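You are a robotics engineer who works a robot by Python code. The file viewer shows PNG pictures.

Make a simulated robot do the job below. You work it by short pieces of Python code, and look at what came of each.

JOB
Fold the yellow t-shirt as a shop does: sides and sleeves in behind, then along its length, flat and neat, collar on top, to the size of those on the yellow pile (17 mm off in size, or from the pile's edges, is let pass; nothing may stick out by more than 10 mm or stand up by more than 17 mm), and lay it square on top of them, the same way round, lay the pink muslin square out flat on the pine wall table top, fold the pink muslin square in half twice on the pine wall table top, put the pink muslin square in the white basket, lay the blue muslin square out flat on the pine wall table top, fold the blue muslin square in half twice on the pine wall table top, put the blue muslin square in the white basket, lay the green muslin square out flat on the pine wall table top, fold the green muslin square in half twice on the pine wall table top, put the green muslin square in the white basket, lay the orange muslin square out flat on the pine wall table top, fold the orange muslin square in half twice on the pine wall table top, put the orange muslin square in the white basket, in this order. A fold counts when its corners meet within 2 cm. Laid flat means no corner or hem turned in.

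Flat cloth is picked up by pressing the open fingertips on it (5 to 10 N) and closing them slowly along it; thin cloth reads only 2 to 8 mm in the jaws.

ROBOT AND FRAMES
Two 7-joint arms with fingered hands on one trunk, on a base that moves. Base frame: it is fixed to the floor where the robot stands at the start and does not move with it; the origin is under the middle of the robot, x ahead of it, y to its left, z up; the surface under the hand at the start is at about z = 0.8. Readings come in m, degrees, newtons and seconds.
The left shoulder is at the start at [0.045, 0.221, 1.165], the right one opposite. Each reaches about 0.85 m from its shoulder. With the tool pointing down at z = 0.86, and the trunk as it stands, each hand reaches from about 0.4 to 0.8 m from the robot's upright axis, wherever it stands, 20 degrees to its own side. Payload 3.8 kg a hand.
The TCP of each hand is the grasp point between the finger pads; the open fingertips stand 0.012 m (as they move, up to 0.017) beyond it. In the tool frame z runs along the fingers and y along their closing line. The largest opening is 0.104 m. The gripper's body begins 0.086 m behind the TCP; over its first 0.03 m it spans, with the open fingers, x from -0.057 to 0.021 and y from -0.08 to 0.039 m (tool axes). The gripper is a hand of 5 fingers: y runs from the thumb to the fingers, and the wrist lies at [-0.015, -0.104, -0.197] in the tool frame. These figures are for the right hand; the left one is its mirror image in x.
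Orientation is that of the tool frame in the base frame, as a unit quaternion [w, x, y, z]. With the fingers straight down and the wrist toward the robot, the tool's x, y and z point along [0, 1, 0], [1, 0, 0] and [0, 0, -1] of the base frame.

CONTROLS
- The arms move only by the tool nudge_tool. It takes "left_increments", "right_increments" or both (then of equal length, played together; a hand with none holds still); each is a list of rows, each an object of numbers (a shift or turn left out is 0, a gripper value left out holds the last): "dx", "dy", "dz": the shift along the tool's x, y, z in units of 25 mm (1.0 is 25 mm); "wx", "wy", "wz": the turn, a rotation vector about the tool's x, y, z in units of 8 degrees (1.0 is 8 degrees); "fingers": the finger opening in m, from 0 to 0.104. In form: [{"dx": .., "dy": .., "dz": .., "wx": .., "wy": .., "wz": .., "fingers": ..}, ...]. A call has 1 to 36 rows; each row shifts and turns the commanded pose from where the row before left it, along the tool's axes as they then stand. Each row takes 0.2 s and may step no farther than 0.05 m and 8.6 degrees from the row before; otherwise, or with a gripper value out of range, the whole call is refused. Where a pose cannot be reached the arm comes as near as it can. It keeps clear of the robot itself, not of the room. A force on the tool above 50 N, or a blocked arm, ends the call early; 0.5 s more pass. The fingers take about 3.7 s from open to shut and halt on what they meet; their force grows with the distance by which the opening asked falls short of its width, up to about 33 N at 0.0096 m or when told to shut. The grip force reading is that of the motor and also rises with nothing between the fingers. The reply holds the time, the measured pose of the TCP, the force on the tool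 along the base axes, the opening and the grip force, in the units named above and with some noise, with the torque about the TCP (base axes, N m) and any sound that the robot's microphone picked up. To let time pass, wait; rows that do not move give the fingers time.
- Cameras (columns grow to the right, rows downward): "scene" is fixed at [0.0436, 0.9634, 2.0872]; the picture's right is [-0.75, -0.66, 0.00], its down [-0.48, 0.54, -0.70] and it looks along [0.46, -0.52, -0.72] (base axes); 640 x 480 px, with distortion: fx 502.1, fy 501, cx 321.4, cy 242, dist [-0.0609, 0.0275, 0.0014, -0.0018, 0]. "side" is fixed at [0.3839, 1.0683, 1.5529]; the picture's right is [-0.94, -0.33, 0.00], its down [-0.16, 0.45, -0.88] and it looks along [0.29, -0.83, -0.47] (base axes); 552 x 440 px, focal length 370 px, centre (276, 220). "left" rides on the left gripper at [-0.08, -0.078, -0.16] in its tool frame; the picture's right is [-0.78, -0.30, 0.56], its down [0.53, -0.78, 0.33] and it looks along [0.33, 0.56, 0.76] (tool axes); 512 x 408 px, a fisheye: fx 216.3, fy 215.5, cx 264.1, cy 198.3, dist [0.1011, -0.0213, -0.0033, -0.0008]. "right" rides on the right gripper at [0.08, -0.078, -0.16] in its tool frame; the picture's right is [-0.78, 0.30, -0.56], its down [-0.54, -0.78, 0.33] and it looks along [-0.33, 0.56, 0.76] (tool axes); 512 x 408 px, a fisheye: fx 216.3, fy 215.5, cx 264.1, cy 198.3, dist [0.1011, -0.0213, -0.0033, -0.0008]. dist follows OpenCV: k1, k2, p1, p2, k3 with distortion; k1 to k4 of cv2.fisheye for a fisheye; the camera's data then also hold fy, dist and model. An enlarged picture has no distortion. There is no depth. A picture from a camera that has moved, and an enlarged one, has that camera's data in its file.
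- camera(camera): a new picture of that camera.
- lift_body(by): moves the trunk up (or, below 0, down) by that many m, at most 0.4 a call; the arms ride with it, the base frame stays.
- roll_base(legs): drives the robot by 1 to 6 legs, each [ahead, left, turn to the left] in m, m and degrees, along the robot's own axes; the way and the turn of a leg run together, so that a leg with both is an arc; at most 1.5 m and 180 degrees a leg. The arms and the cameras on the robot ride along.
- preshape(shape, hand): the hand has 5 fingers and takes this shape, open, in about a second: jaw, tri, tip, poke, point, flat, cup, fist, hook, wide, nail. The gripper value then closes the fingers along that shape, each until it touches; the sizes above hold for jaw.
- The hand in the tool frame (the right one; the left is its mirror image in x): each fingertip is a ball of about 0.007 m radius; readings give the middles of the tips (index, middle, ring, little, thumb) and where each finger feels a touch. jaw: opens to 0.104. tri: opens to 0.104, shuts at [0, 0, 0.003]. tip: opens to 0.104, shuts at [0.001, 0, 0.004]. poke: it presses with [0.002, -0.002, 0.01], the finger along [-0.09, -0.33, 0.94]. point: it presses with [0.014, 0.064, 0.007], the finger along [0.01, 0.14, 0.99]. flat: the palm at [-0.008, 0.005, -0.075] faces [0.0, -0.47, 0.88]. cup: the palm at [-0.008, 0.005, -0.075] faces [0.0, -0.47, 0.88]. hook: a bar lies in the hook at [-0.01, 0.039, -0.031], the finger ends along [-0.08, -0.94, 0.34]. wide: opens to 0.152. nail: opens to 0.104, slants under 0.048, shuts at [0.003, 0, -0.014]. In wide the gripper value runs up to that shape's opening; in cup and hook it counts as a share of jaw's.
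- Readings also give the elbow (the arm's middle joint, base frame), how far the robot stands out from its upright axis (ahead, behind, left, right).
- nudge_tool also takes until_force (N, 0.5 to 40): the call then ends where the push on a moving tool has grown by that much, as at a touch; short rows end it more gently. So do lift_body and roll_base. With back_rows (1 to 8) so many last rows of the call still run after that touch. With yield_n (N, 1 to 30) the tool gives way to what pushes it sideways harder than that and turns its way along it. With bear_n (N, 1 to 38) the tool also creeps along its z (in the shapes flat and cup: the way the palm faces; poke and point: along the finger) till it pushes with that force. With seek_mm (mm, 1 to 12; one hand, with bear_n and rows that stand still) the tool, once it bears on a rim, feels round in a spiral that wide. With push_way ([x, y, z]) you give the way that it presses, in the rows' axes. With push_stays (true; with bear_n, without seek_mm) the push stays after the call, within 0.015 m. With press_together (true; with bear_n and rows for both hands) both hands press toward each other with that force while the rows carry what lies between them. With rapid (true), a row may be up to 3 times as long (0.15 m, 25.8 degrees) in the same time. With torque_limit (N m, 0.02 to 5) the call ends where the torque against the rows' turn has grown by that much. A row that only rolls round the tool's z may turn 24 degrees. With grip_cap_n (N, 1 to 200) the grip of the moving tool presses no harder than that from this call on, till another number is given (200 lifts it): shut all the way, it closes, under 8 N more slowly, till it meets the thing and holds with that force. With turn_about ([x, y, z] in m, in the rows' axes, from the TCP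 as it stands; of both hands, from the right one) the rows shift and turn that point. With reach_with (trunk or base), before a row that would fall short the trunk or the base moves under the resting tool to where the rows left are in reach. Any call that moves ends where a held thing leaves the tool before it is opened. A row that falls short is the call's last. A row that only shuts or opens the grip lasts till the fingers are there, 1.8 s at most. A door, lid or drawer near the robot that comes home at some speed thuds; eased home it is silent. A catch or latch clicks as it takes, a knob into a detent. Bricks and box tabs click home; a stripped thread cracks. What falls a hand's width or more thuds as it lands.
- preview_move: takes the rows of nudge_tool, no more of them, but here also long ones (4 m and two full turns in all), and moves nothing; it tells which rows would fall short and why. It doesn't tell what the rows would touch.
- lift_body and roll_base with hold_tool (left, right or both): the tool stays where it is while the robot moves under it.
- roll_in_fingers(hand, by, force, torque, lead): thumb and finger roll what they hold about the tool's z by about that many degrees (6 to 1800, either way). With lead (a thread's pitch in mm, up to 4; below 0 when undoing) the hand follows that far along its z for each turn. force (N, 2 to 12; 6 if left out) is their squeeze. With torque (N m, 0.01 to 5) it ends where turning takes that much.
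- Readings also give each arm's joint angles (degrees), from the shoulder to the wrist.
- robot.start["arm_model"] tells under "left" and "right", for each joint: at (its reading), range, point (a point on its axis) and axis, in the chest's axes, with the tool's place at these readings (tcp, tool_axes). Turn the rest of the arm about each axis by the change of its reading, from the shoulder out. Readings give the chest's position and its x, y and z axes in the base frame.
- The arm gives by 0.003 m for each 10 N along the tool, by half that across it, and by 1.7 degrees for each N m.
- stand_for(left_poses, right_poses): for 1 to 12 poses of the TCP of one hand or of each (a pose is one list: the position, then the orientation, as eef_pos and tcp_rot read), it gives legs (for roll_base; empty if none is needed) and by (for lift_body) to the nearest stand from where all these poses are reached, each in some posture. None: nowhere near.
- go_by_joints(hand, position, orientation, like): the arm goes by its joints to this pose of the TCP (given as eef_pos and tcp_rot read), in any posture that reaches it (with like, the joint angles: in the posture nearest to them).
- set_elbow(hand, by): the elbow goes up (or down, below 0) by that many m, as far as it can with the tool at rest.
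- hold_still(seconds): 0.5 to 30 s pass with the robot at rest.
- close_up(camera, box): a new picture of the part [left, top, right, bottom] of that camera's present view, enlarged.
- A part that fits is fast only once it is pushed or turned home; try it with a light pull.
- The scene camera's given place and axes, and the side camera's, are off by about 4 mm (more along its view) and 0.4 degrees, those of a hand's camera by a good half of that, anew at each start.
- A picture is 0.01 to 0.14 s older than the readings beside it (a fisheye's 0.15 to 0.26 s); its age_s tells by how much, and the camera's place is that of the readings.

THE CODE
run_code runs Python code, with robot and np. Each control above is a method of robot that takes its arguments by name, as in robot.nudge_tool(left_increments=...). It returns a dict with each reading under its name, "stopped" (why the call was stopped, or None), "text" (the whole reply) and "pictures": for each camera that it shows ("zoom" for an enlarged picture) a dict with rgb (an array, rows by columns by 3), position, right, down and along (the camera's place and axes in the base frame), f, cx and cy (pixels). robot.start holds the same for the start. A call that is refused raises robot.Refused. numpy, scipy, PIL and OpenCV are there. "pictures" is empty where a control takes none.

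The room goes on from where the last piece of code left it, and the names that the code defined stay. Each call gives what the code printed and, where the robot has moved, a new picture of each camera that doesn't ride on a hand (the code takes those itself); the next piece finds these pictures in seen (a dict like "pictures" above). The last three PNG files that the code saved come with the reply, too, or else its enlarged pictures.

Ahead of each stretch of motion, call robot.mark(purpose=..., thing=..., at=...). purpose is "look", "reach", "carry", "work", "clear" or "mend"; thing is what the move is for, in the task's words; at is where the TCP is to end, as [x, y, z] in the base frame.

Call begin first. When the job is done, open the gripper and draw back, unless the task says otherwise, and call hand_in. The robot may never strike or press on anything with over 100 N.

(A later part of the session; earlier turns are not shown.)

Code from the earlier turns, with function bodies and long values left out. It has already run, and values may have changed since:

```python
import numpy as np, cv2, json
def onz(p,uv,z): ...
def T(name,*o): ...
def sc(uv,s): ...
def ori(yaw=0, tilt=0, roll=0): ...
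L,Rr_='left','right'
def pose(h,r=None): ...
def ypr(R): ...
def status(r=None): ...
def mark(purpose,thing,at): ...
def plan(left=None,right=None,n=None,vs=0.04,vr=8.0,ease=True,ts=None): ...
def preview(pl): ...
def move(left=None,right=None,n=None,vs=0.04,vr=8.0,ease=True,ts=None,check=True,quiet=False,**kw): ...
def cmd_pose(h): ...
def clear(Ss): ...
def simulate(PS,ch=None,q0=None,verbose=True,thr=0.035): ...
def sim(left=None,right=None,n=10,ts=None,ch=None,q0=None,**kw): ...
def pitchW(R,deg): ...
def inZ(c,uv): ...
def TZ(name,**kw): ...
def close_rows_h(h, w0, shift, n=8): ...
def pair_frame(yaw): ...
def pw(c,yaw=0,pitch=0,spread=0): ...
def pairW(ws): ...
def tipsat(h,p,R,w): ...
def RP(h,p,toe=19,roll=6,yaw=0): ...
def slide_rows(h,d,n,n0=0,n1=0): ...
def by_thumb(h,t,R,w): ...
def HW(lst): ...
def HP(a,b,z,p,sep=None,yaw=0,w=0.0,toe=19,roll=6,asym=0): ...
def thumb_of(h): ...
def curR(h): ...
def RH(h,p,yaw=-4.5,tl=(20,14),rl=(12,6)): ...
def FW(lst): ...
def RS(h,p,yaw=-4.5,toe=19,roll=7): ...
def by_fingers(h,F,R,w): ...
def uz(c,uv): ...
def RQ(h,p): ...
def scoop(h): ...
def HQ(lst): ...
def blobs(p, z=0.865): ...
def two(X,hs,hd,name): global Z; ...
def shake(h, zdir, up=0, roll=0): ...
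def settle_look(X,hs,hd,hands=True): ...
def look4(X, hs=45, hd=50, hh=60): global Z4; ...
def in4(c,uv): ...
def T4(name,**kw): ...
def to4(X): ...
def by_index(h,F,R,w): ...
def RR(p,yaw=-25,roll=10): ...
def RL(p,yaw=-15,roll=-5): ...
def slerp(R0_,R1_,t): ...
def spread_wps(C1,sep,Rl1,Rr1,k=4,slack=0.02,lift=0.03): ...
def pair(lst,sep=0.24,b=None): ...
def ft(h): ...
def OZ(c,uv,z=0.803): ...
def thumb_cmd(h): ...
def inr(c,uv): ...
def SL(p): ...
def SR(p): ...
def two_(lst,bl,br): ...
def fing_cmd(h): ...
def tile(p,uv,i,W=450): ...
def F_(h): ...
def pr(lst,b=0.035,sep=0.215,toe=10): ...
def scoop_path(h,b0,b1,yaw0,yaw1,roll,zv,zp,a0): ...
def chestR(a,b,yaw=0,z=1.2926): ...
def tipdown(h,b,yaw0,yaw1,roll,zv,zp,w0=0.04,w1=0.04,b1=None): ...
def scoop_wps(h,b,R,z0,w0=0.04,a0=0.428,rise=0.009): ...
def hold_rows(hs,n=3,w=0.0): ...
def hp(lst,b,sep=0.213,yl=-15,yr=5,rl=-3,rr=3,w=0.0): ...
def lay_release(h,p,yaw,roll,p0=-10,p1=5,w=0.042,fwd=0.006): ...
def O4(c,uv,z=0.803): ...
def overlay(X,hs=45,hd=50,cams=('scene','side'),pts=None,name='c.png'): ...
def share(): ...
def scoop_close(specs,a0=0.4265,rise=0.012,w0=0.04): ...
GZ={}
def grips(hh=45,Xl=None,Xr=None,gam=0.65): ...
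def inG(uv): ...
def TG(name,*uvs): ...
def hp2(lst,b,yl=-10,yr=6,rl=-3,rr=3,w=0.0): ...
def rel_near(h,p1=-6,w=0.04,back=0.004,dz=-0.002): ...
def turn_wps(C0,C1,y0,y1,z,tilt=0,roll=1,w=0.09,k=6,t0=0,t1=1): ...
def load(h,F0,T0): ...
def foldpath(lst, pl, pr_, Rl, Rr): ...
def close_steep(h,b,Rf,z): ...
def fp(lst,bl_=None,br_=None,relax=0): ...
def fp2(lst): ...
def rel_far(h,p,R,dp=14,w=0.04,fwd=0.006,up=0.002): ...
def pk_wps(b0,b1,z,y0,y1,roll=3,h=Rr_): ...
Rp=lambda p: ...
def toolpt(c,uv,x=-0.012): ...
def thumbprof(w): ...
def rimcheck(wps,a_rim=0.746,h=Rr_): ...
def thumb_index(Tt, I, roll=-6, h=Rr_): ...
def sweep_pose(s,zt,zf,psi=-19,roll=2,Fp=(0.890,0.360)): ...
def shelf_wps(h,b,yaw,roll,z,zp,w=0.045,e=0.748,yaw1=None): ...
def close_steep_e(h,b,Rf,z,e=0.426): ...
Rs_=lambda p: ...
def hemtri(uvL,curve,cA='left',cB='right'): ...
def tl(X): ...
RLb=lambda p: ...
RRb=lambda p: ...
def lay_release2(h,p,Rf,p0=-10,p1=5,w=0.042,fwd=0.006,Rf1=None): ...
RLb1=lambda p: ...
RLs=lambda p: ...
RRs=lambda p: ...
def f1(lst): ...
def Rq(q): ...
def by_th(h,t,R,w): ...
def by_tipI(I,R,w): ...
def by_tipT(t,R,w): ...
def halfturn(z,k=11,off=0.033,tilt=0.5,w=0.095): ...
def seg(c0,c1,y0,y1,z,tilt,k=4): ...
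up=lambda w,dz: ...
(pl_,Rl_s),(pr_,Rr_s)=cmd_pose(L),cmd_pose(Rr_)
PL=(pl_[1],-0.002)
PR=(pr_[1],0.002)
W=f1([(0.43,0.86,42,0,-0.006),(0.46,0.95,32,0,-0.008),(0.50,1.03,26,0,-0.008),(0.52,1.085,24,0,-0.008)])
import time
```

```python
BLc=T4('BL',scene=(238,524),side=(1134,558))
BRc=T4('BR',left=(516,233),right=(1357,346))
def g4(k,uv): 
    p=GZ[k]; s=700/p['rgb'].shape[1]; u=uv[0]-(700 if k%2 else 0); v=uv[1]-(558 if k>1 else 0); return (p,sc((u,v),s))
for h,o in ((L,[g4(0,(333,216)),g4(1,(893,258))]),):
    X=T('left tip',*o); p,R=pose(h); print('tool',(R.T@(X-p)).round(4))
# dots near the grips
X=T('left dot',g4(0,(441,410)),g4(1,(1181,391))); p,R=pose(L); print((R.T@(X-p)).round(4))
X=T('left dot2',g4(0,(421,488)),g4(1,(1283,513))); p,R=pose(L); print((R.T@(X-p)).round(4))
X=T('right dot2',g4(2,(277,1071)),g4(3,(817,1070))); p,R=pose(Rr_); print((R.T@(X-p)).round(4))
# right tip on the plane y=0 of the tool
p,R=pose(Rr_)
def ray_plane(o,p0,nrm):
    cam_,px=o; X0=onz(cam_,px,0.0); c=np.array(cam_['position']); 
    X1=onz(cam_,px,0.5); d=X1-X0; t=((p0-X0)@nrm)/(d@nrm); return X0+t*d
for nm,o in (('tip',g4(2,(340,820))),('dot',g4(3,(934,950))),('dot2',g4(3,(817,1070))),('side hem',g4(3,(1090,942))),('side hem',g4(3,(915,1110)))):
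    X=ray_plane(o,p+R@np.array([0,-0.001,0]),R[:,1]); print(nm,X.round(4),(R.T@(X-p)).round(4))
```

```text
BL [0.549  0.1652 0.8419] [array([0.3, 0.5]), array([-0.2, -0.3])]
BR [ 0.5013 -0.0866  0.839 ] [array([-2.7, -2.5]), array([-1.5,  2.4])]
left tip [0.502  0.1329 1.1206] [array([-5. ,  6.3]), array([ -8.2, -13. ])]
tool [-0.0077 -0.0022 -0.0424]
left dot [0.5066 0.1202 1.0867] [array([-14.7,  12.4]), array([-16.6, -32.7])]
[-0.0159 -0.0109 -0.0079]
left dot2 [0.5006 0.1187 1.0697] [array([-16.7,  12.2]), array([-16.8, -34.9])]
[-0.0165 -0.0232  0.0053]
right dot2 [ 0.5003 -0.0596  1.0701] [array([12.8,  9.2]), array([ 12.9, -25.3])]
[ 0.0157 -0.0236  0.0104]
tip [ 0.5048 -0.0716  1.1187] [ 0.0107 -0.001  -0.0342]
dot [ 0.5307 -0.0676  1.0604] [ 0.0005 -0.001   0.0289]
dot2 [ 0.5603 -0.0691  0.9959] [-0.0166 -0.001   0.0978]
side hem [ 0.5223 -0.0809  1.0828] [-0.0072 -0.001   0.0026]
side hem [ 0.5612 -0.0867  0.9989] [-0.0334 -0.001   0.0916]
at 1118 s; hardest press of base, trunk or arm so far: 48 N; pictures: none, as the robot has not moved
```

```python
lst=[(0.46,1.068,20,0.213),(0.412,1.047,14,0.218),(0.43,1.032,10,0.219),(0.48,1.015,8,0.219),(0.53,0.982,6,0.219),(0.575,0.942,5,0.219),(0.602,0.907,5,0.219)]
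W=hp2(lst,0.030,yl=-9,yr=8,rl=-4,rr=5)
print(sim(**W,n=24)[:3])
print(preview(plan(**W,n=28,ts=[0.16,0.32,0.42,0.56,0.70,0.85,1]))[:300])
```

```text
err {'left': 0.0002, 'right': 0.0002} arm-arm (0.062, 'cam', 'cam', 18) {}
   left [ 64.  12. -74.  57.  35. -48.  47.] sw68 E [0.23 0.39 1.15]
   right [ 49.  33. -48.  67.  45. -47.  19.] sw57 E [ 0.17 -0.23  1.12]
({'left': 0.0002, 'right': 0.0002}, (0.062, 'cam', 'cam', 18), {('left', 'fridge'): (0.355, 'cam', 20), ('left', 'shelf'): (0.143, 'palm', 22), ('left', 'shelf2'): (0.32, 'palm', 0), ('left', 'table'): (0.13, 'knuck', 23), ('left', 'basket'): (0.122, 'knuck', 23), ('left', 'pile'): (0.087, 'knuck', 23), ('left', 'wall'): (0.35, 'knuck', 23), ('left', 'body'): (0.149, 'elbow', 23), ('right', 'fridge'): (0.076, 'fore', 18), ('right', 'shelf'): (0.142, 'palm', 22), ('right', 'shelf2'): (0.352, 'palm', 0), ('right', 'table'): (0.132, 'knuck', 23), ('right', 'basket'): (0.338, 'knuck', 23), ('right', 'pile'): (0.314, 'cam', 23), ('right', 'wall'): (0.35, 'knuck', 23), ('right', 'body'): (0.194, 'elbow', 23)})
every row is in reach
at 1118 s; hardest press of base, trunk or arm so far: 48 N; pictures: scene, side
```

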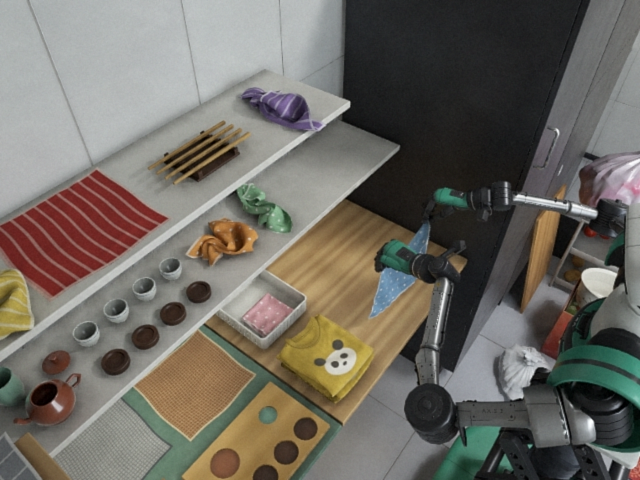

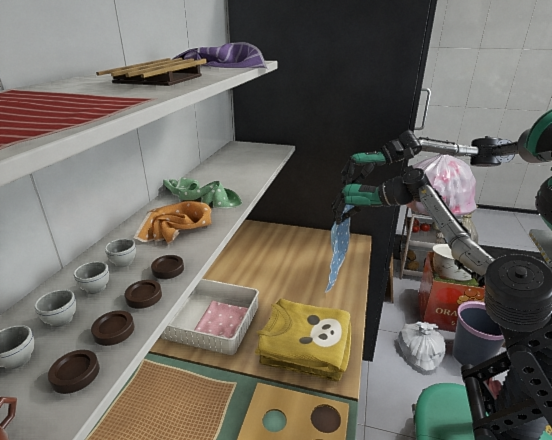

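```python
lst=[(0.46,1.07,20,0.213),(0.412,1.051,14,0.218),(0.43,1.034,10,0.219),(0.48,1.015,8,0.219),(0.53,0.982,6,0.219),(0.575,0.942,5,0.219),(0.602,0.908,5,0.219)]
W=hp2(lst,0.030,yl=-9,yr=8,rl=-4,rr=5)
mark('work','blue muslin square',(0.602,0.03,0.908))
r=move(**W,n=30,ts=[0.17,0.35,0.46,0.59,0.72,0.86,1])
time.sleep(0.8)
look4((0.52,0.03,0.83),70,75,130)
```

```text
t 1124.1 base [-0.048  0.135] 0.05 chest z 1.279
  left [0.601  0.1409 0.9058] ytr [-8.9  4.8 -3.9] w 0.0 g 13.9 F [ 0.3 -0.   0.6] E [0.23 0.39 1.15] sw67 [ 63  12 -73  57  35 -48  47]
  right [ 0.6008 -0.0811  0.9095] ytr [7.9 4.6 4.7] w 0.0 g 14.3 F [0.4 0.1 0.3] E [ 0.17 -0.23  1.12] sw56 [ 49  32 -47  68  44 -48  18]
at 1131 s; hardest press of base, trunk or arm so far: 48 N; pictures: scene, side, a.png, b.png
```

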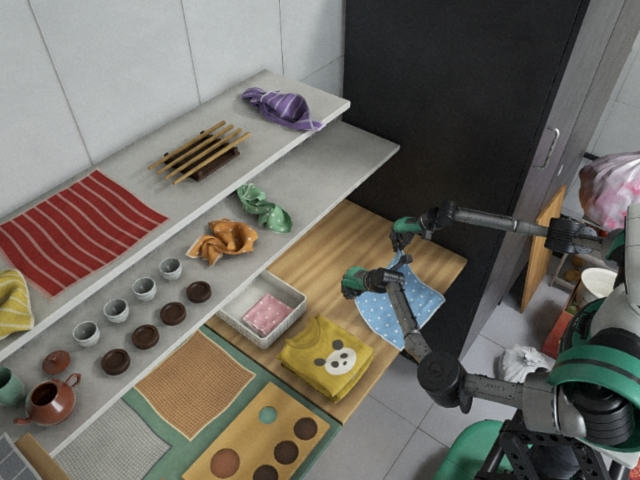

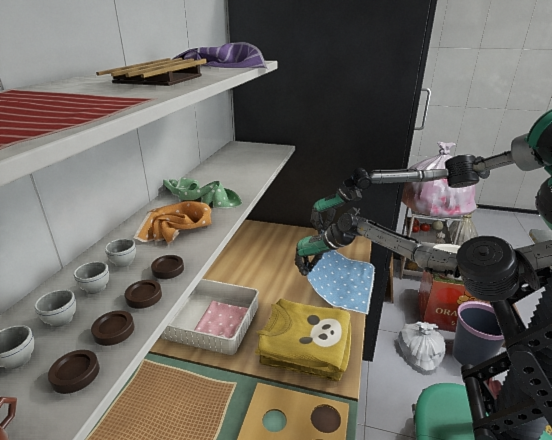

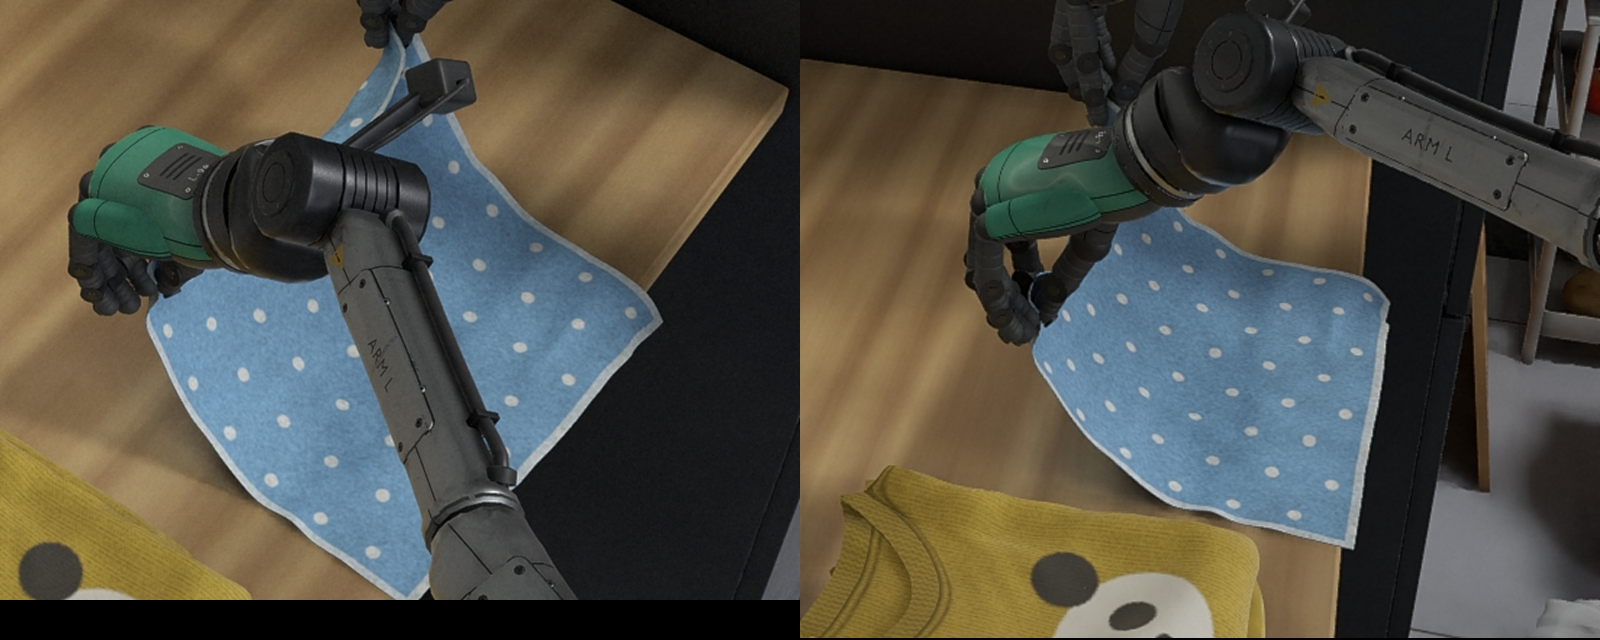

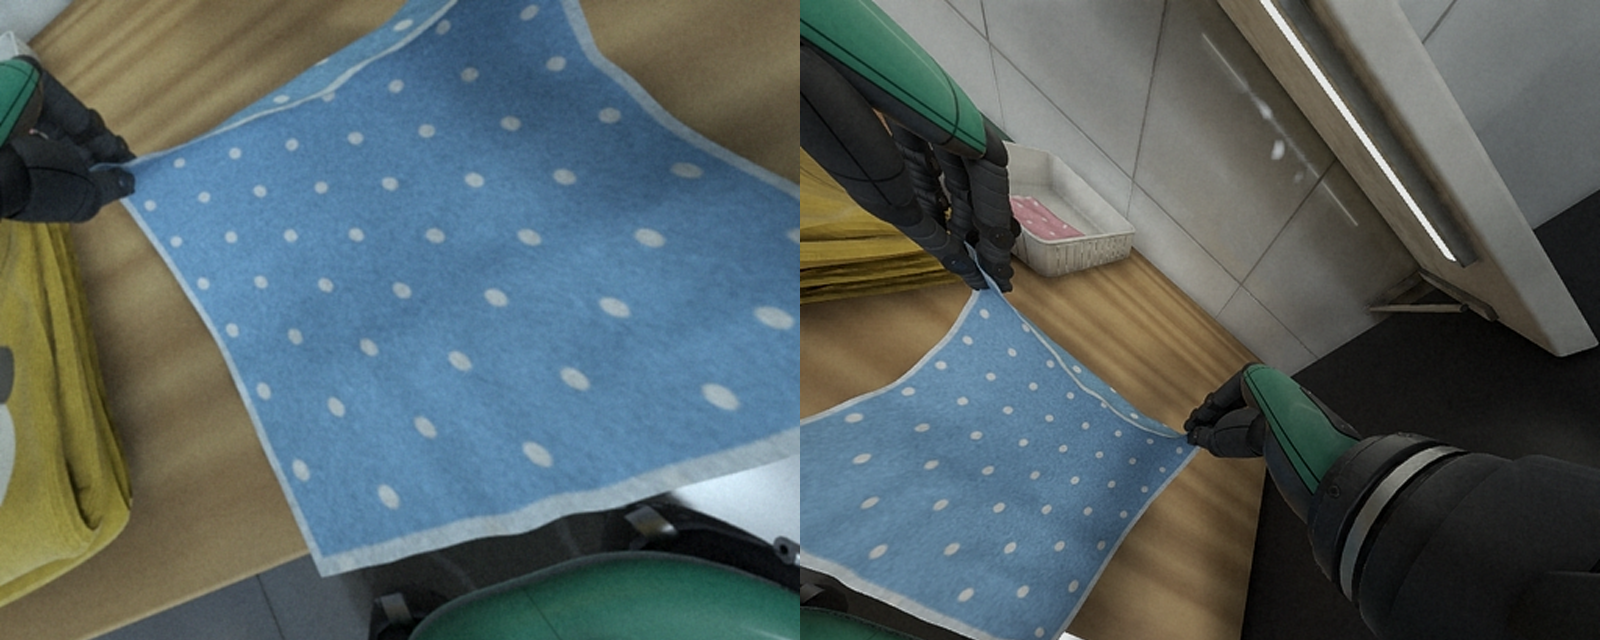

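```python
T4('BL',side=(1355,548),left=(322,576)); O4('side',(1355,548),0.802); O4('scene',(415,603),0.802)
T4('BR',scene=(662,322),side=(1388,325)); 
O4('scene',(630,313),0.802); O4('side',(1370,295),0.802); O4('scene',(586,281),0.802); O4('scene',(537,247),0.802); O4('scene',(492,210),0.802)
print('left dots'); O4('scene',(373,552),0.802); O4('scene',(321,518),0.802); O4('scene',(271,480),0.802)
W=hp2([(0.645,0.905,8,0.219)],0.030,yl=-9,yr=8,rl=-4,rr=5)
print(sim(**W,n=6)[:2]); print(preview(plan(**W,n=6))[:300])
```

```text
BL [0.4173 0.1762 0.8007] [array([ 1.2, -0.2]), array([-1.1, -1.9])]
side (1355, 548) [0.4183 0.1781 0.802 ]
scene (415, 603) [0.4186 0.1736 0.802 ]
BR [ 0.408  -0.1008  0.7596] [array([2.9, 5.8]), array([-3.4, -3.4])]
scene (630, 313) [ 0.4203 -0.065   0.802 ]
side (1370, 295) [ 0.4201 -0.0659  0.802 ]
scene (586, 281) [ 0.4514 -0.0703  0.802 ]
scene (537, 247) [ 0.4861 -0.0752  0.802 ]
scene (492, 210) [ 0.5209 -0.0836  0.802 ]
left dots
scene (373, 552) [0.4525 0.1603 0.802 ]
scene (321, 518) [0.4857 0.1591 0.802 ]
scene (271, 480) [0.5203 0.155  0.802 ]
err {'left': 0, 'right': 0.0002} arm-arm (0.064, 'cam', 'cam', 5) {}
   left [ 66.   3. -72.  37.  38. -38.  39.] sw66 E [0.24 0.34 1.16]
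   right [ 54.  25. -47.  52.  47. -41.  10.] sw53 E [ 0.2  -0.19  1.13]
({'left': 0, 'right': 0.0002}, (0.064, 'cam', 'cam', 5))
every row is in reach
at 1136 s; hardest press of base, trunk or arm so far: 48 N; pictures: scene, side
```

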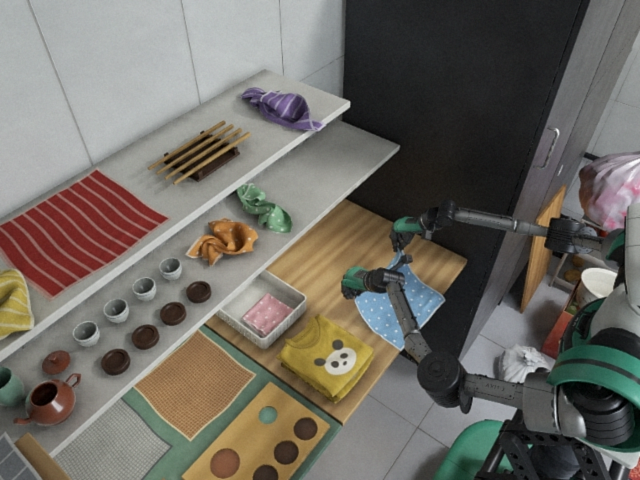

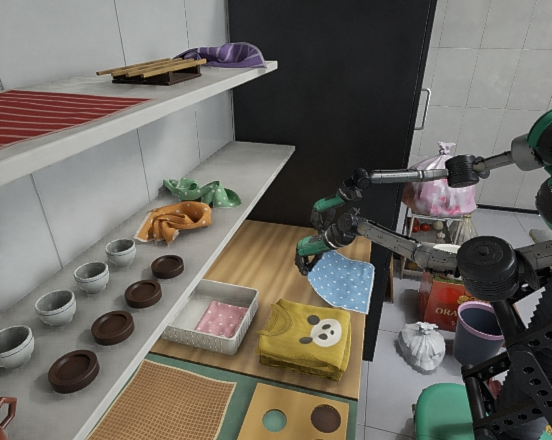

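```python
W=hp2([(0.64,0.906,8,0.219)],0.032,yl=-9,yr=8,rl=-4,rr=5)
W['left']=[((0.634,)+tuple(W['left'][0][0][1:]),)+W['left'][0][1:]]
W['right']=[((0.648,)+tuple(W['right'][0][0][1:]),)+W['right'][0][1:]]
mark('work','blue muslin square',(0.64,0.03,0.906))
r=move(**W,n=6)
time.sleep(0.5)
look4((0.52,0.03,0.82),70,75,150)
```

```text
t 1139.2 base [-0.048  0.135] 0.05 chest z 1.279
  left [0.634  0.1405 0.9045] ytr [-9.2  7.9 -3.8] w 0.0 g 13.8 F [0.3 0.1 0.7] E [0.24 0.36 1.15] sw66 [ 65   6 -72  45  35 -41  42]
  right [ 0.6485 -0.0776  0.9076] ytr [8.1 8.  4.9] w 0.0 g 13.6 F [0.3 0.1 0.2] E [ 0.2  -0.19  1.13] sw52 [ 55  24 -46  50  47 -41   9]
at 1143 s; hardest press of base, trunk or arm so far: 48 N; pictures: scene, side, a.png, b.png
```

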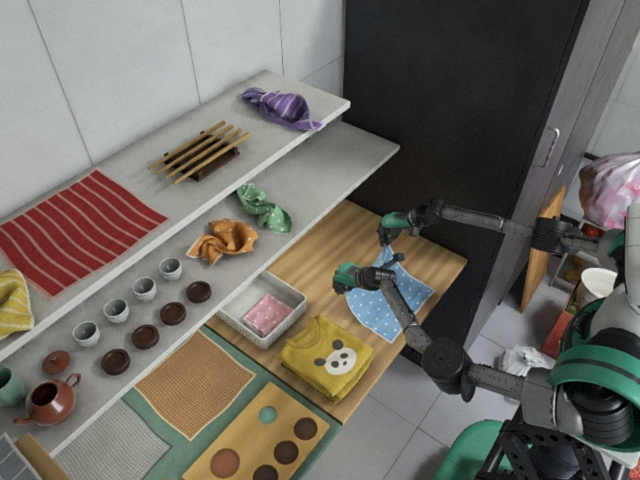

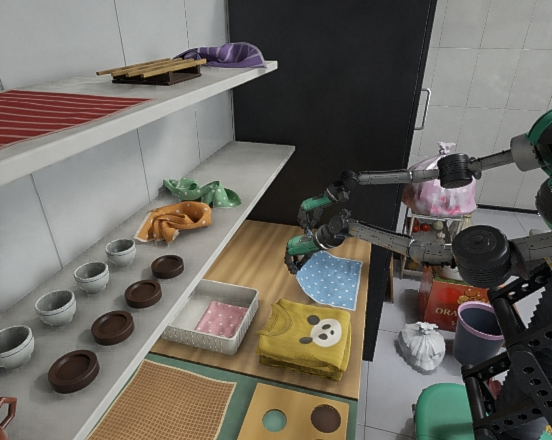

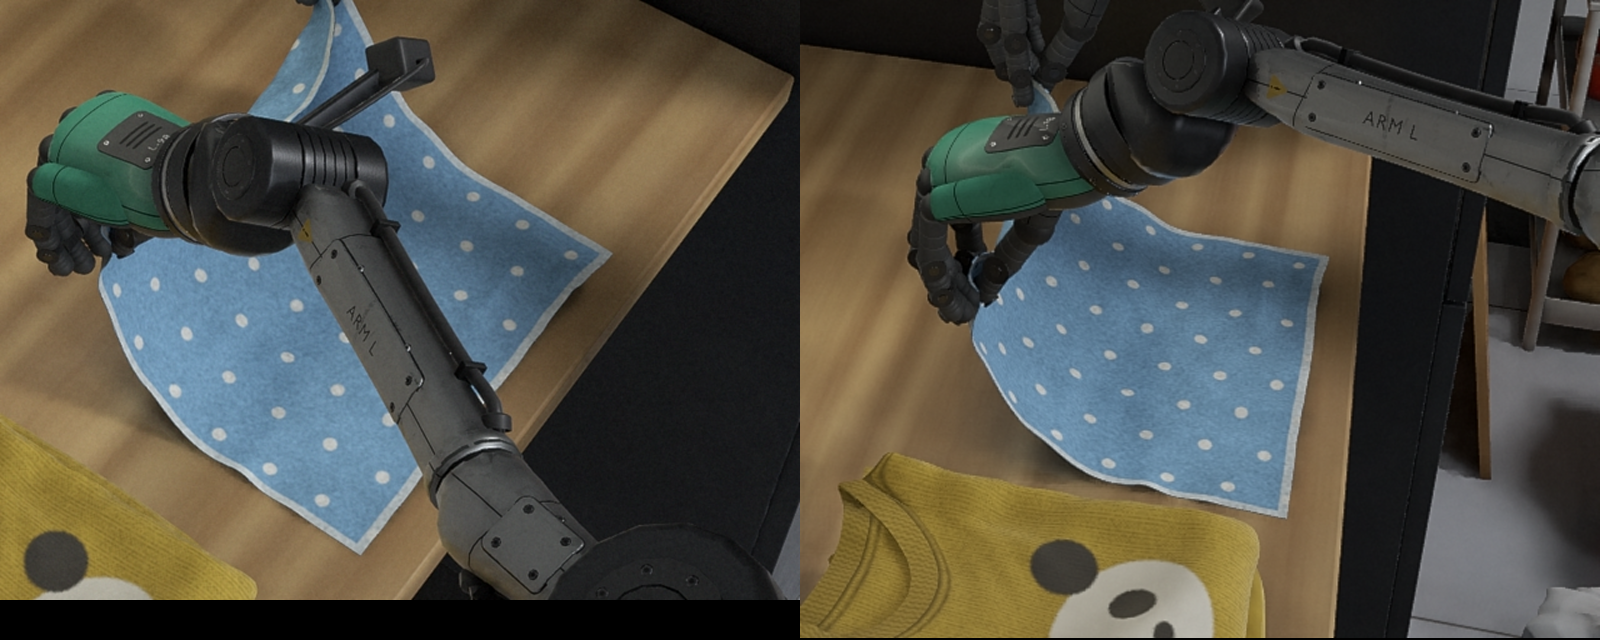

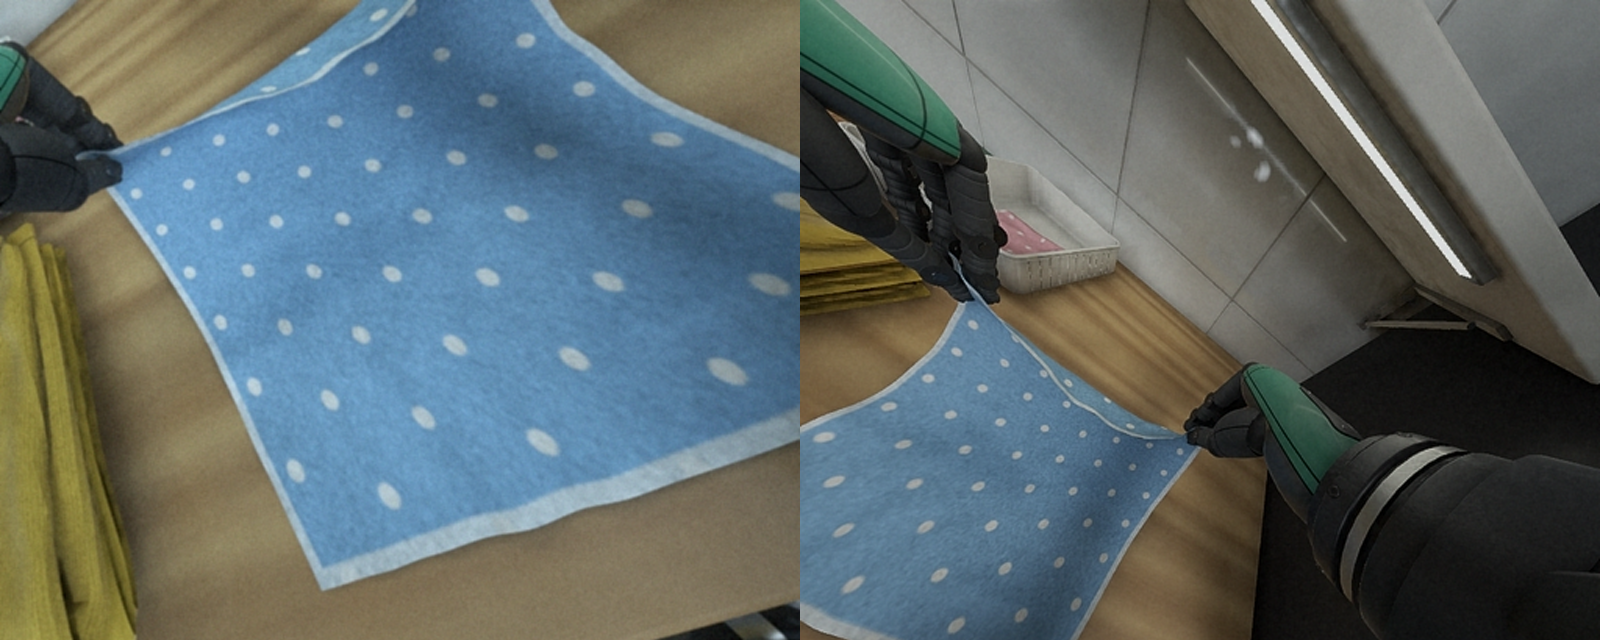

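```python
BLc=T4('BL',scene=(361,555),side=(1287,517),left=(323,589))
BRc=T4('BR',scene=(612,254),side=(1328,257)); O4('scene',(612,254),0.805)
for nm,s_,d_ in (('rdot1',(571,255),(1299,266)),('rdot2',(524,224),(1250,255)),('rdot3',(474,196),(1198,246)),('rdot4',(429,162),(1152,236))): T4(nm,scene=s_,side=d_)
for nm,s_,d_,l_ in (('ldot1',(322,500),(1228,486),(295,470)),('ldot2',(270,469),(1167,477),(254,386)),('ldot3',(219,434),(1109,463),(221,322)),('ldot4',(176,391),(1058,436),(189,272))): T4(nm,scene=s_,side=d_,left=l_)
print(np.linalg.norm((BLc-BRc)[:2]))
```

```text
BL [0.4547 0.1717 0.8007] [array([ 1.9, -0.3]), array([1. , 0.3]), array([-2.7, -3.6])]
BR [ 0.4482 -0.0892  0.8003] [array([-0.1, -0.3]), array([0.3, 0.2])]
scene (612, 254) [ 0.4468 -0.0852  0.805 ]
rdot1 [ 0.4663 -0.0737  0.8006] [array([0.1, 0.1]), array([ 0., -0.])]
rdot2 [ 0.4987 -0.076   0.8021] [array([0.3, 0.4]), array([-0.1, -0.1])]
rdot3 [ 0.5329 -0.0766  0.8025] [array([ 0. , -0.1]), array([0.2, 0.1])]
rdot4 [ 0.5656 -0.0817  0.8028] [array([1.2, 2. ]), array([-1.1, -1.1])]
ldot1 [0.4886 0.1568 0.8027] [array([1.9, 0.3]), array([1. , 0.1]), array([-2.4, -2.9])]
ldot2 [0.5225 0.1556 0.8002] [array([1.8, 0.2]), array([1.3, 0.4]), array([-1.9, -2.4])]
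ldot3 [0.5562 0.1545 0.8019] [array([2.3, 0.6]), array([0.9, 0.5]), array([-1.7, -2.1])]
ldot4 [0.5866 0.1539 0.8149] [array([1.4, 1. ]), array([0.5, 0.2]), array([-0.8, -1.2])]
0.2610737407018708
at 1143 s; hardest press of base, trunk or arm so far: 48 N; pictures: none, as the robot has not moved
```

```python
def hp3(lst,b,da=0.0,yl=-9,yr=8,rl=-4,rr=5):
    W=hp2(lst,b,yl=yl,yr=yr,rl=rl,rr=rr)
    W['left']=[((p[0]+da/2,p[1],p[2]),R,w) for p,R,w in W['left']]
    W['right']=[((p[0]-da/2,p[1],p[2]),R,w) for p,R,w in W['right']]
    return W
W1=hp3([(0.605,0.911,9,0.219)],0.035,da=-0.002)
W2=hp3([(0.57,0.909,11,0.220),(0.53,0.896,13,0.221),(0.500,0.869,14,0.222),(0.484,0.842,14,0.223)],0.039,da=0.008)
W={h:W1[h]+W2[h] for h in W1}
print(sim(**W,n=16)[:2])
mark('work','blue muslin square',(0.484,0.039,0.842))
r=move(**W,n=18)
time.sleep(0.5)
look4((0.49,0.04,0.81),62,66,150)
grips(75,Xl=(0.465,0.165,0.81),Xr=(0.46,-0.085,0.81))
```

```text
err {'left': 0.0002, 'right': 0} arm-arm (0.064, 'cam', 'cam', 0) {}
   left [ 45.  27. -76.  88.   2. -50.  74.] sw64 E [0.16 0.46 1.08]
   right [ 19.  45. -41.  97.  17. -36.  44.] sw61 E [ 0.06 -0.28  1.07]
({'left': 0.0002, 'right': 0}, (0.064, 'cam', 'cam', 0))
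t 1146.8 base [-0.048  0.135] 0.05 chest z 1.279
  left [0.4876 0.1505 0.8406] ytr [-9.  13.9 -4.3] w 0.0 g 14.0 F [ 0.2 -0.   0.6] E [0.16 0.46 1.09] sw65 [ 46  28 -77  88   2 -50  75]
  right [ 0.4798 -0.0714  0.8432] ytr [ 8.1 14.1  5.1] w 0.0 g 14.0 F [ 0.5 -0.2  0.3] E [ 0.06 -0.28  1.08] sw61 [ 19  46 -42  97  17 -36  44]
at 1149 s; hardest press of base, trunk or arm so far: 48 N; pictures: scene, side, a.png, b.png, c.png
```

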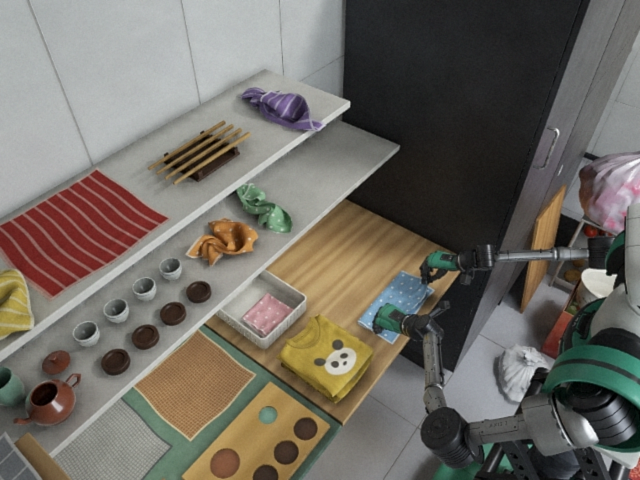

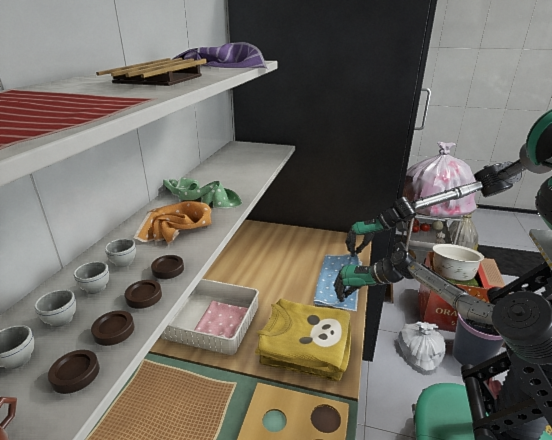

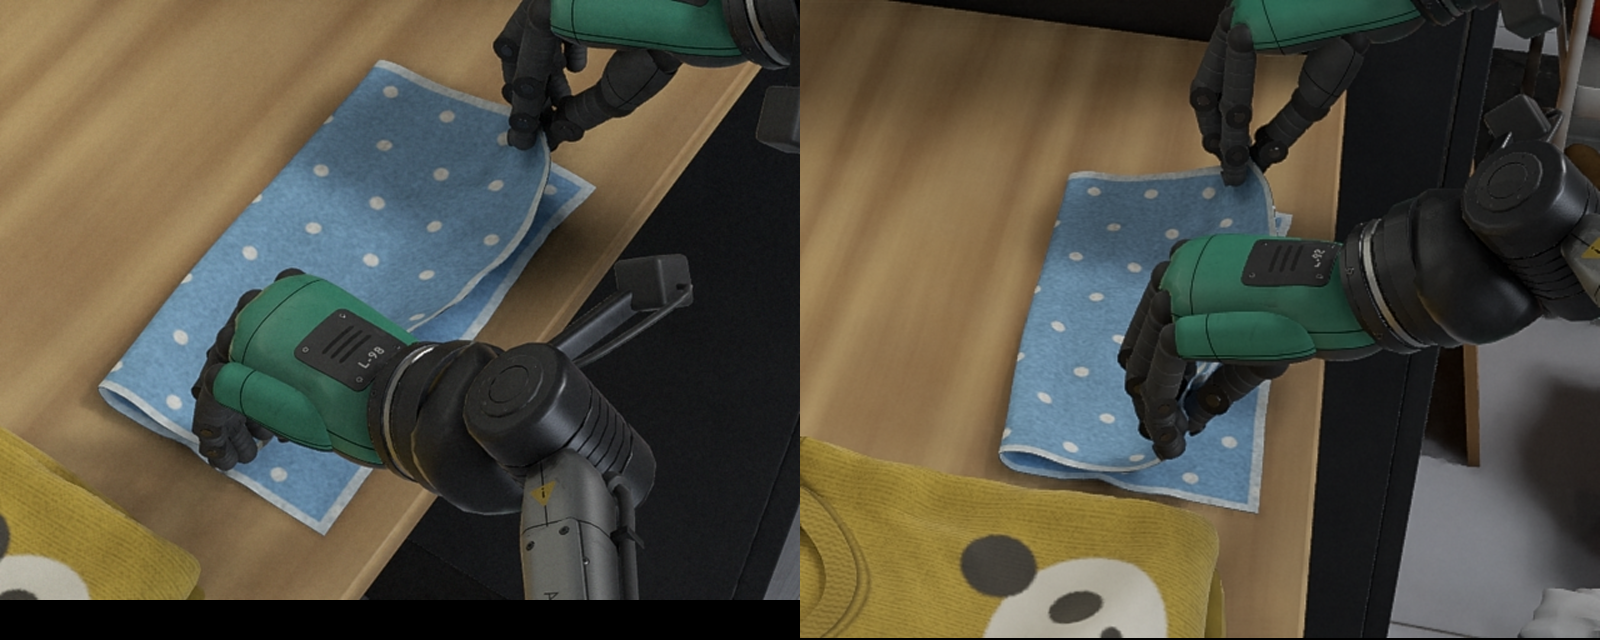

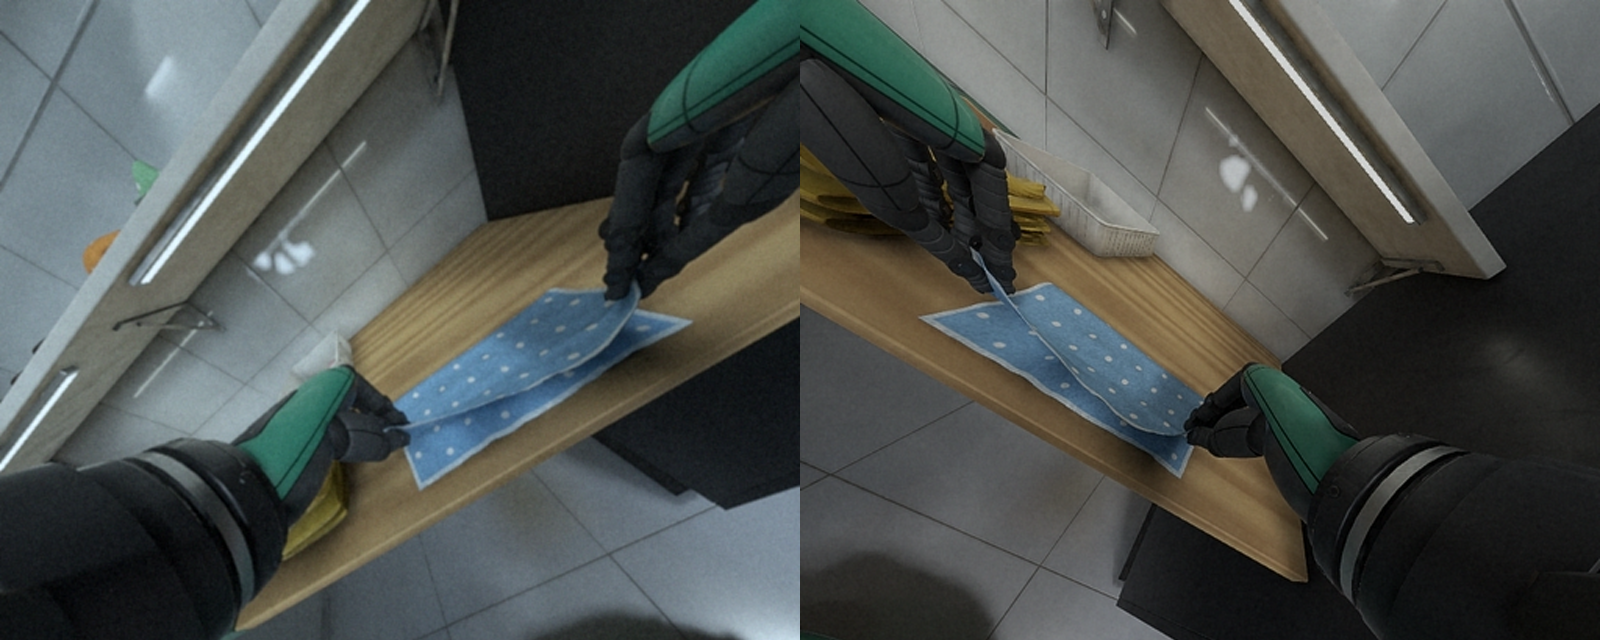

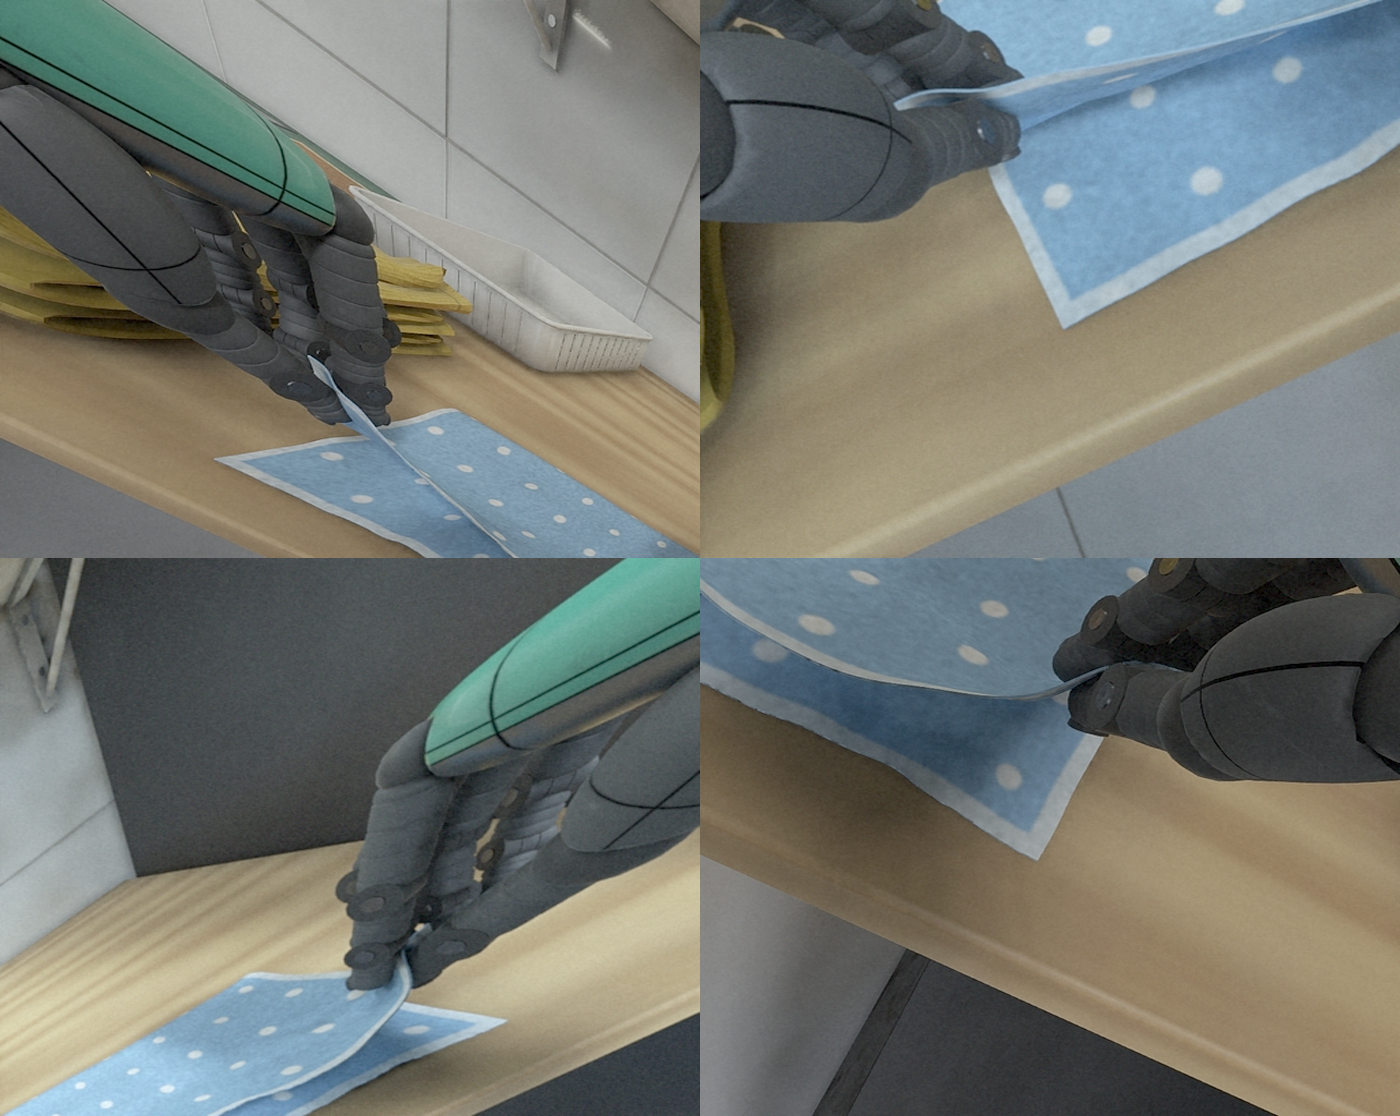

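```python
BLc=T4('BL',scene=(324,535),side=(1259,512))
BRc=T4('BR',scene=(595,188),side=(1292,214))
FLc=T4('foldL',scene=(99,388),side=(1000,456))
FRc=T4('foldR',scene=(380,61),side=(1072,174))
for nm,s_,d_ in (('r1',(391,92),(1094,191)),('r2',(447,117),(1150,194)),('r3',(500,138),(1213,190)),('q1',(384,146),(1113,227)),('q2',(441,175),(1172,233)),('m',(181,337),(1045,398)),('l1',(174,401),(1070,447))): T4(nm,scene=s_,side=d_)
```

```text
BL [0.4511 0.1745 0.8026] [array([0.1, 0.2]), array([ 0., -0.])]
BR [ 0.4507 -0.0868  0.8028] [array([-0.2, -0.4]), array([0.4, 0.3])]
foldL [0.579  0.1742 0.809 ] [array([0.3, 0.5]), array([-0.1, -0.2])]
foldR [ 0.5813 -0.091   0.8059] [array([0.1, 0.1]), array([0.1, 0. ])]
r1 [ 0.5658 -0.0763  0.8058] [array([-0.1, -0.2]), array([0.3, 0.2])]
r2 [ 0.533  -0.0769  0.809 ] [array([-0.2, -0.4]), array([0.4, 0.3])]
r3 [ 0.4978 -0.0668  0.8256] [array([0.8, 1.4]), array([-0.7, -0.7])]
q1 [ 0.5501 -0.0431  0.8051] [array([-0.2, -0.4]), array([0.4, 0.3])]
q2 [ 0.5163 -0.0427  0.8074] [array([-0.2, -0.4]), array([0.5, 0.4])]
m [0.564  0.1257 0.8104] [array([0.2, 0.3]), array([-0. , -0.1])]
l1 [0.5463 0.1583 0.8089] [array([0.2, 0.4]), array([-0.1, -0.2])]
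at 1149 s; hardest press of base, trunk or arm so far: 48 N; pictures: none, as the robot has not moved
```

```python
W=dict(left=[((0.4825,0.152,0.8245),ori(-9,12,-4),0.0)],right=[((0.4765,-0.072,0.828),ori(8,12,5),0.0)])
mark('work','blue muslin square',(0.48,0.04,0.826))
r=move(**W,n=4,quiet=True)
W=dict(left=rel_near(L),right=rel_near(Rr_))
for h in W:
    for w in W[h]: print(h,tipsat(h,*w)[[0,4]].tolist())
print(sim(**W,n=9)[:2])
mark('clear','blue muslin square',W['left'][-1][0])
r=move(**W,n=9,ease=False)
time.sleep(0.3)
grips(75,Xl=(0.465,0.165,0.81),Xr=(0.46,-0.085,0.81))
look4((0.49,0.04,0.81),62,66,150)
```

```text
left [[0.49, 0.144, 0.82], [0.463, 0.154, 0.818]]
left [[0.488, 0.145, 0.82], [0.447, 0.157, 0.822]]
left [[0.486, 0.145, 0.82], [0.433, 0.16, 0.827]]
right [[0.483, -0.065, 0.824], [0.456, -0.075, 0.822]]
right [[0.481, -0.065, 0.824], [0.439, -0.077, 0.826]]
right [[0.479, -0.065, 0.824], [0.426, -0.08, 0.831]]
err {'left': 0, 'right': 0} arm-arm (0.067, 'cam', 'cam', 7) {}
   left [ 52.  25. -78.  82.  32. -58.  58.] sw68 E [0.19 0.45 1.11]
   right [ 31.  45. -48.  92.  40. -53.  31.] sw64 E [ 0.09 -0.28  1.09]
({'left': 0, 'right': 0}, (0.067, 'cam', 'cam', 7))
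t 1152.8 base [-0.048  0.135] 0.05 chest z 1.279
  left [0.4602 0.156  0.8263] ytr [-8.7 -6.  -4. ] w 0.0392 g 0.2 F [ 0.6 -0.   0.3] E [0.19 0.45 1.11] sw69 [ 53  25 -78  83  32 -58  59]
  right [ 0.454  -0.0757  0.8305] ytr [ 7.7 -6.2  5.1] w 0.0385 g 0.1 F [ 0.6 -0.1  0.2] E [ 0.1  -0.28  1.09] sw65 [ 31  46 -49  92  40 -53  32]
at 1153 s; hardest press of base, trunk or arm so far: 48 N; pictures: scene, side, c.png, a.png, b.png
```

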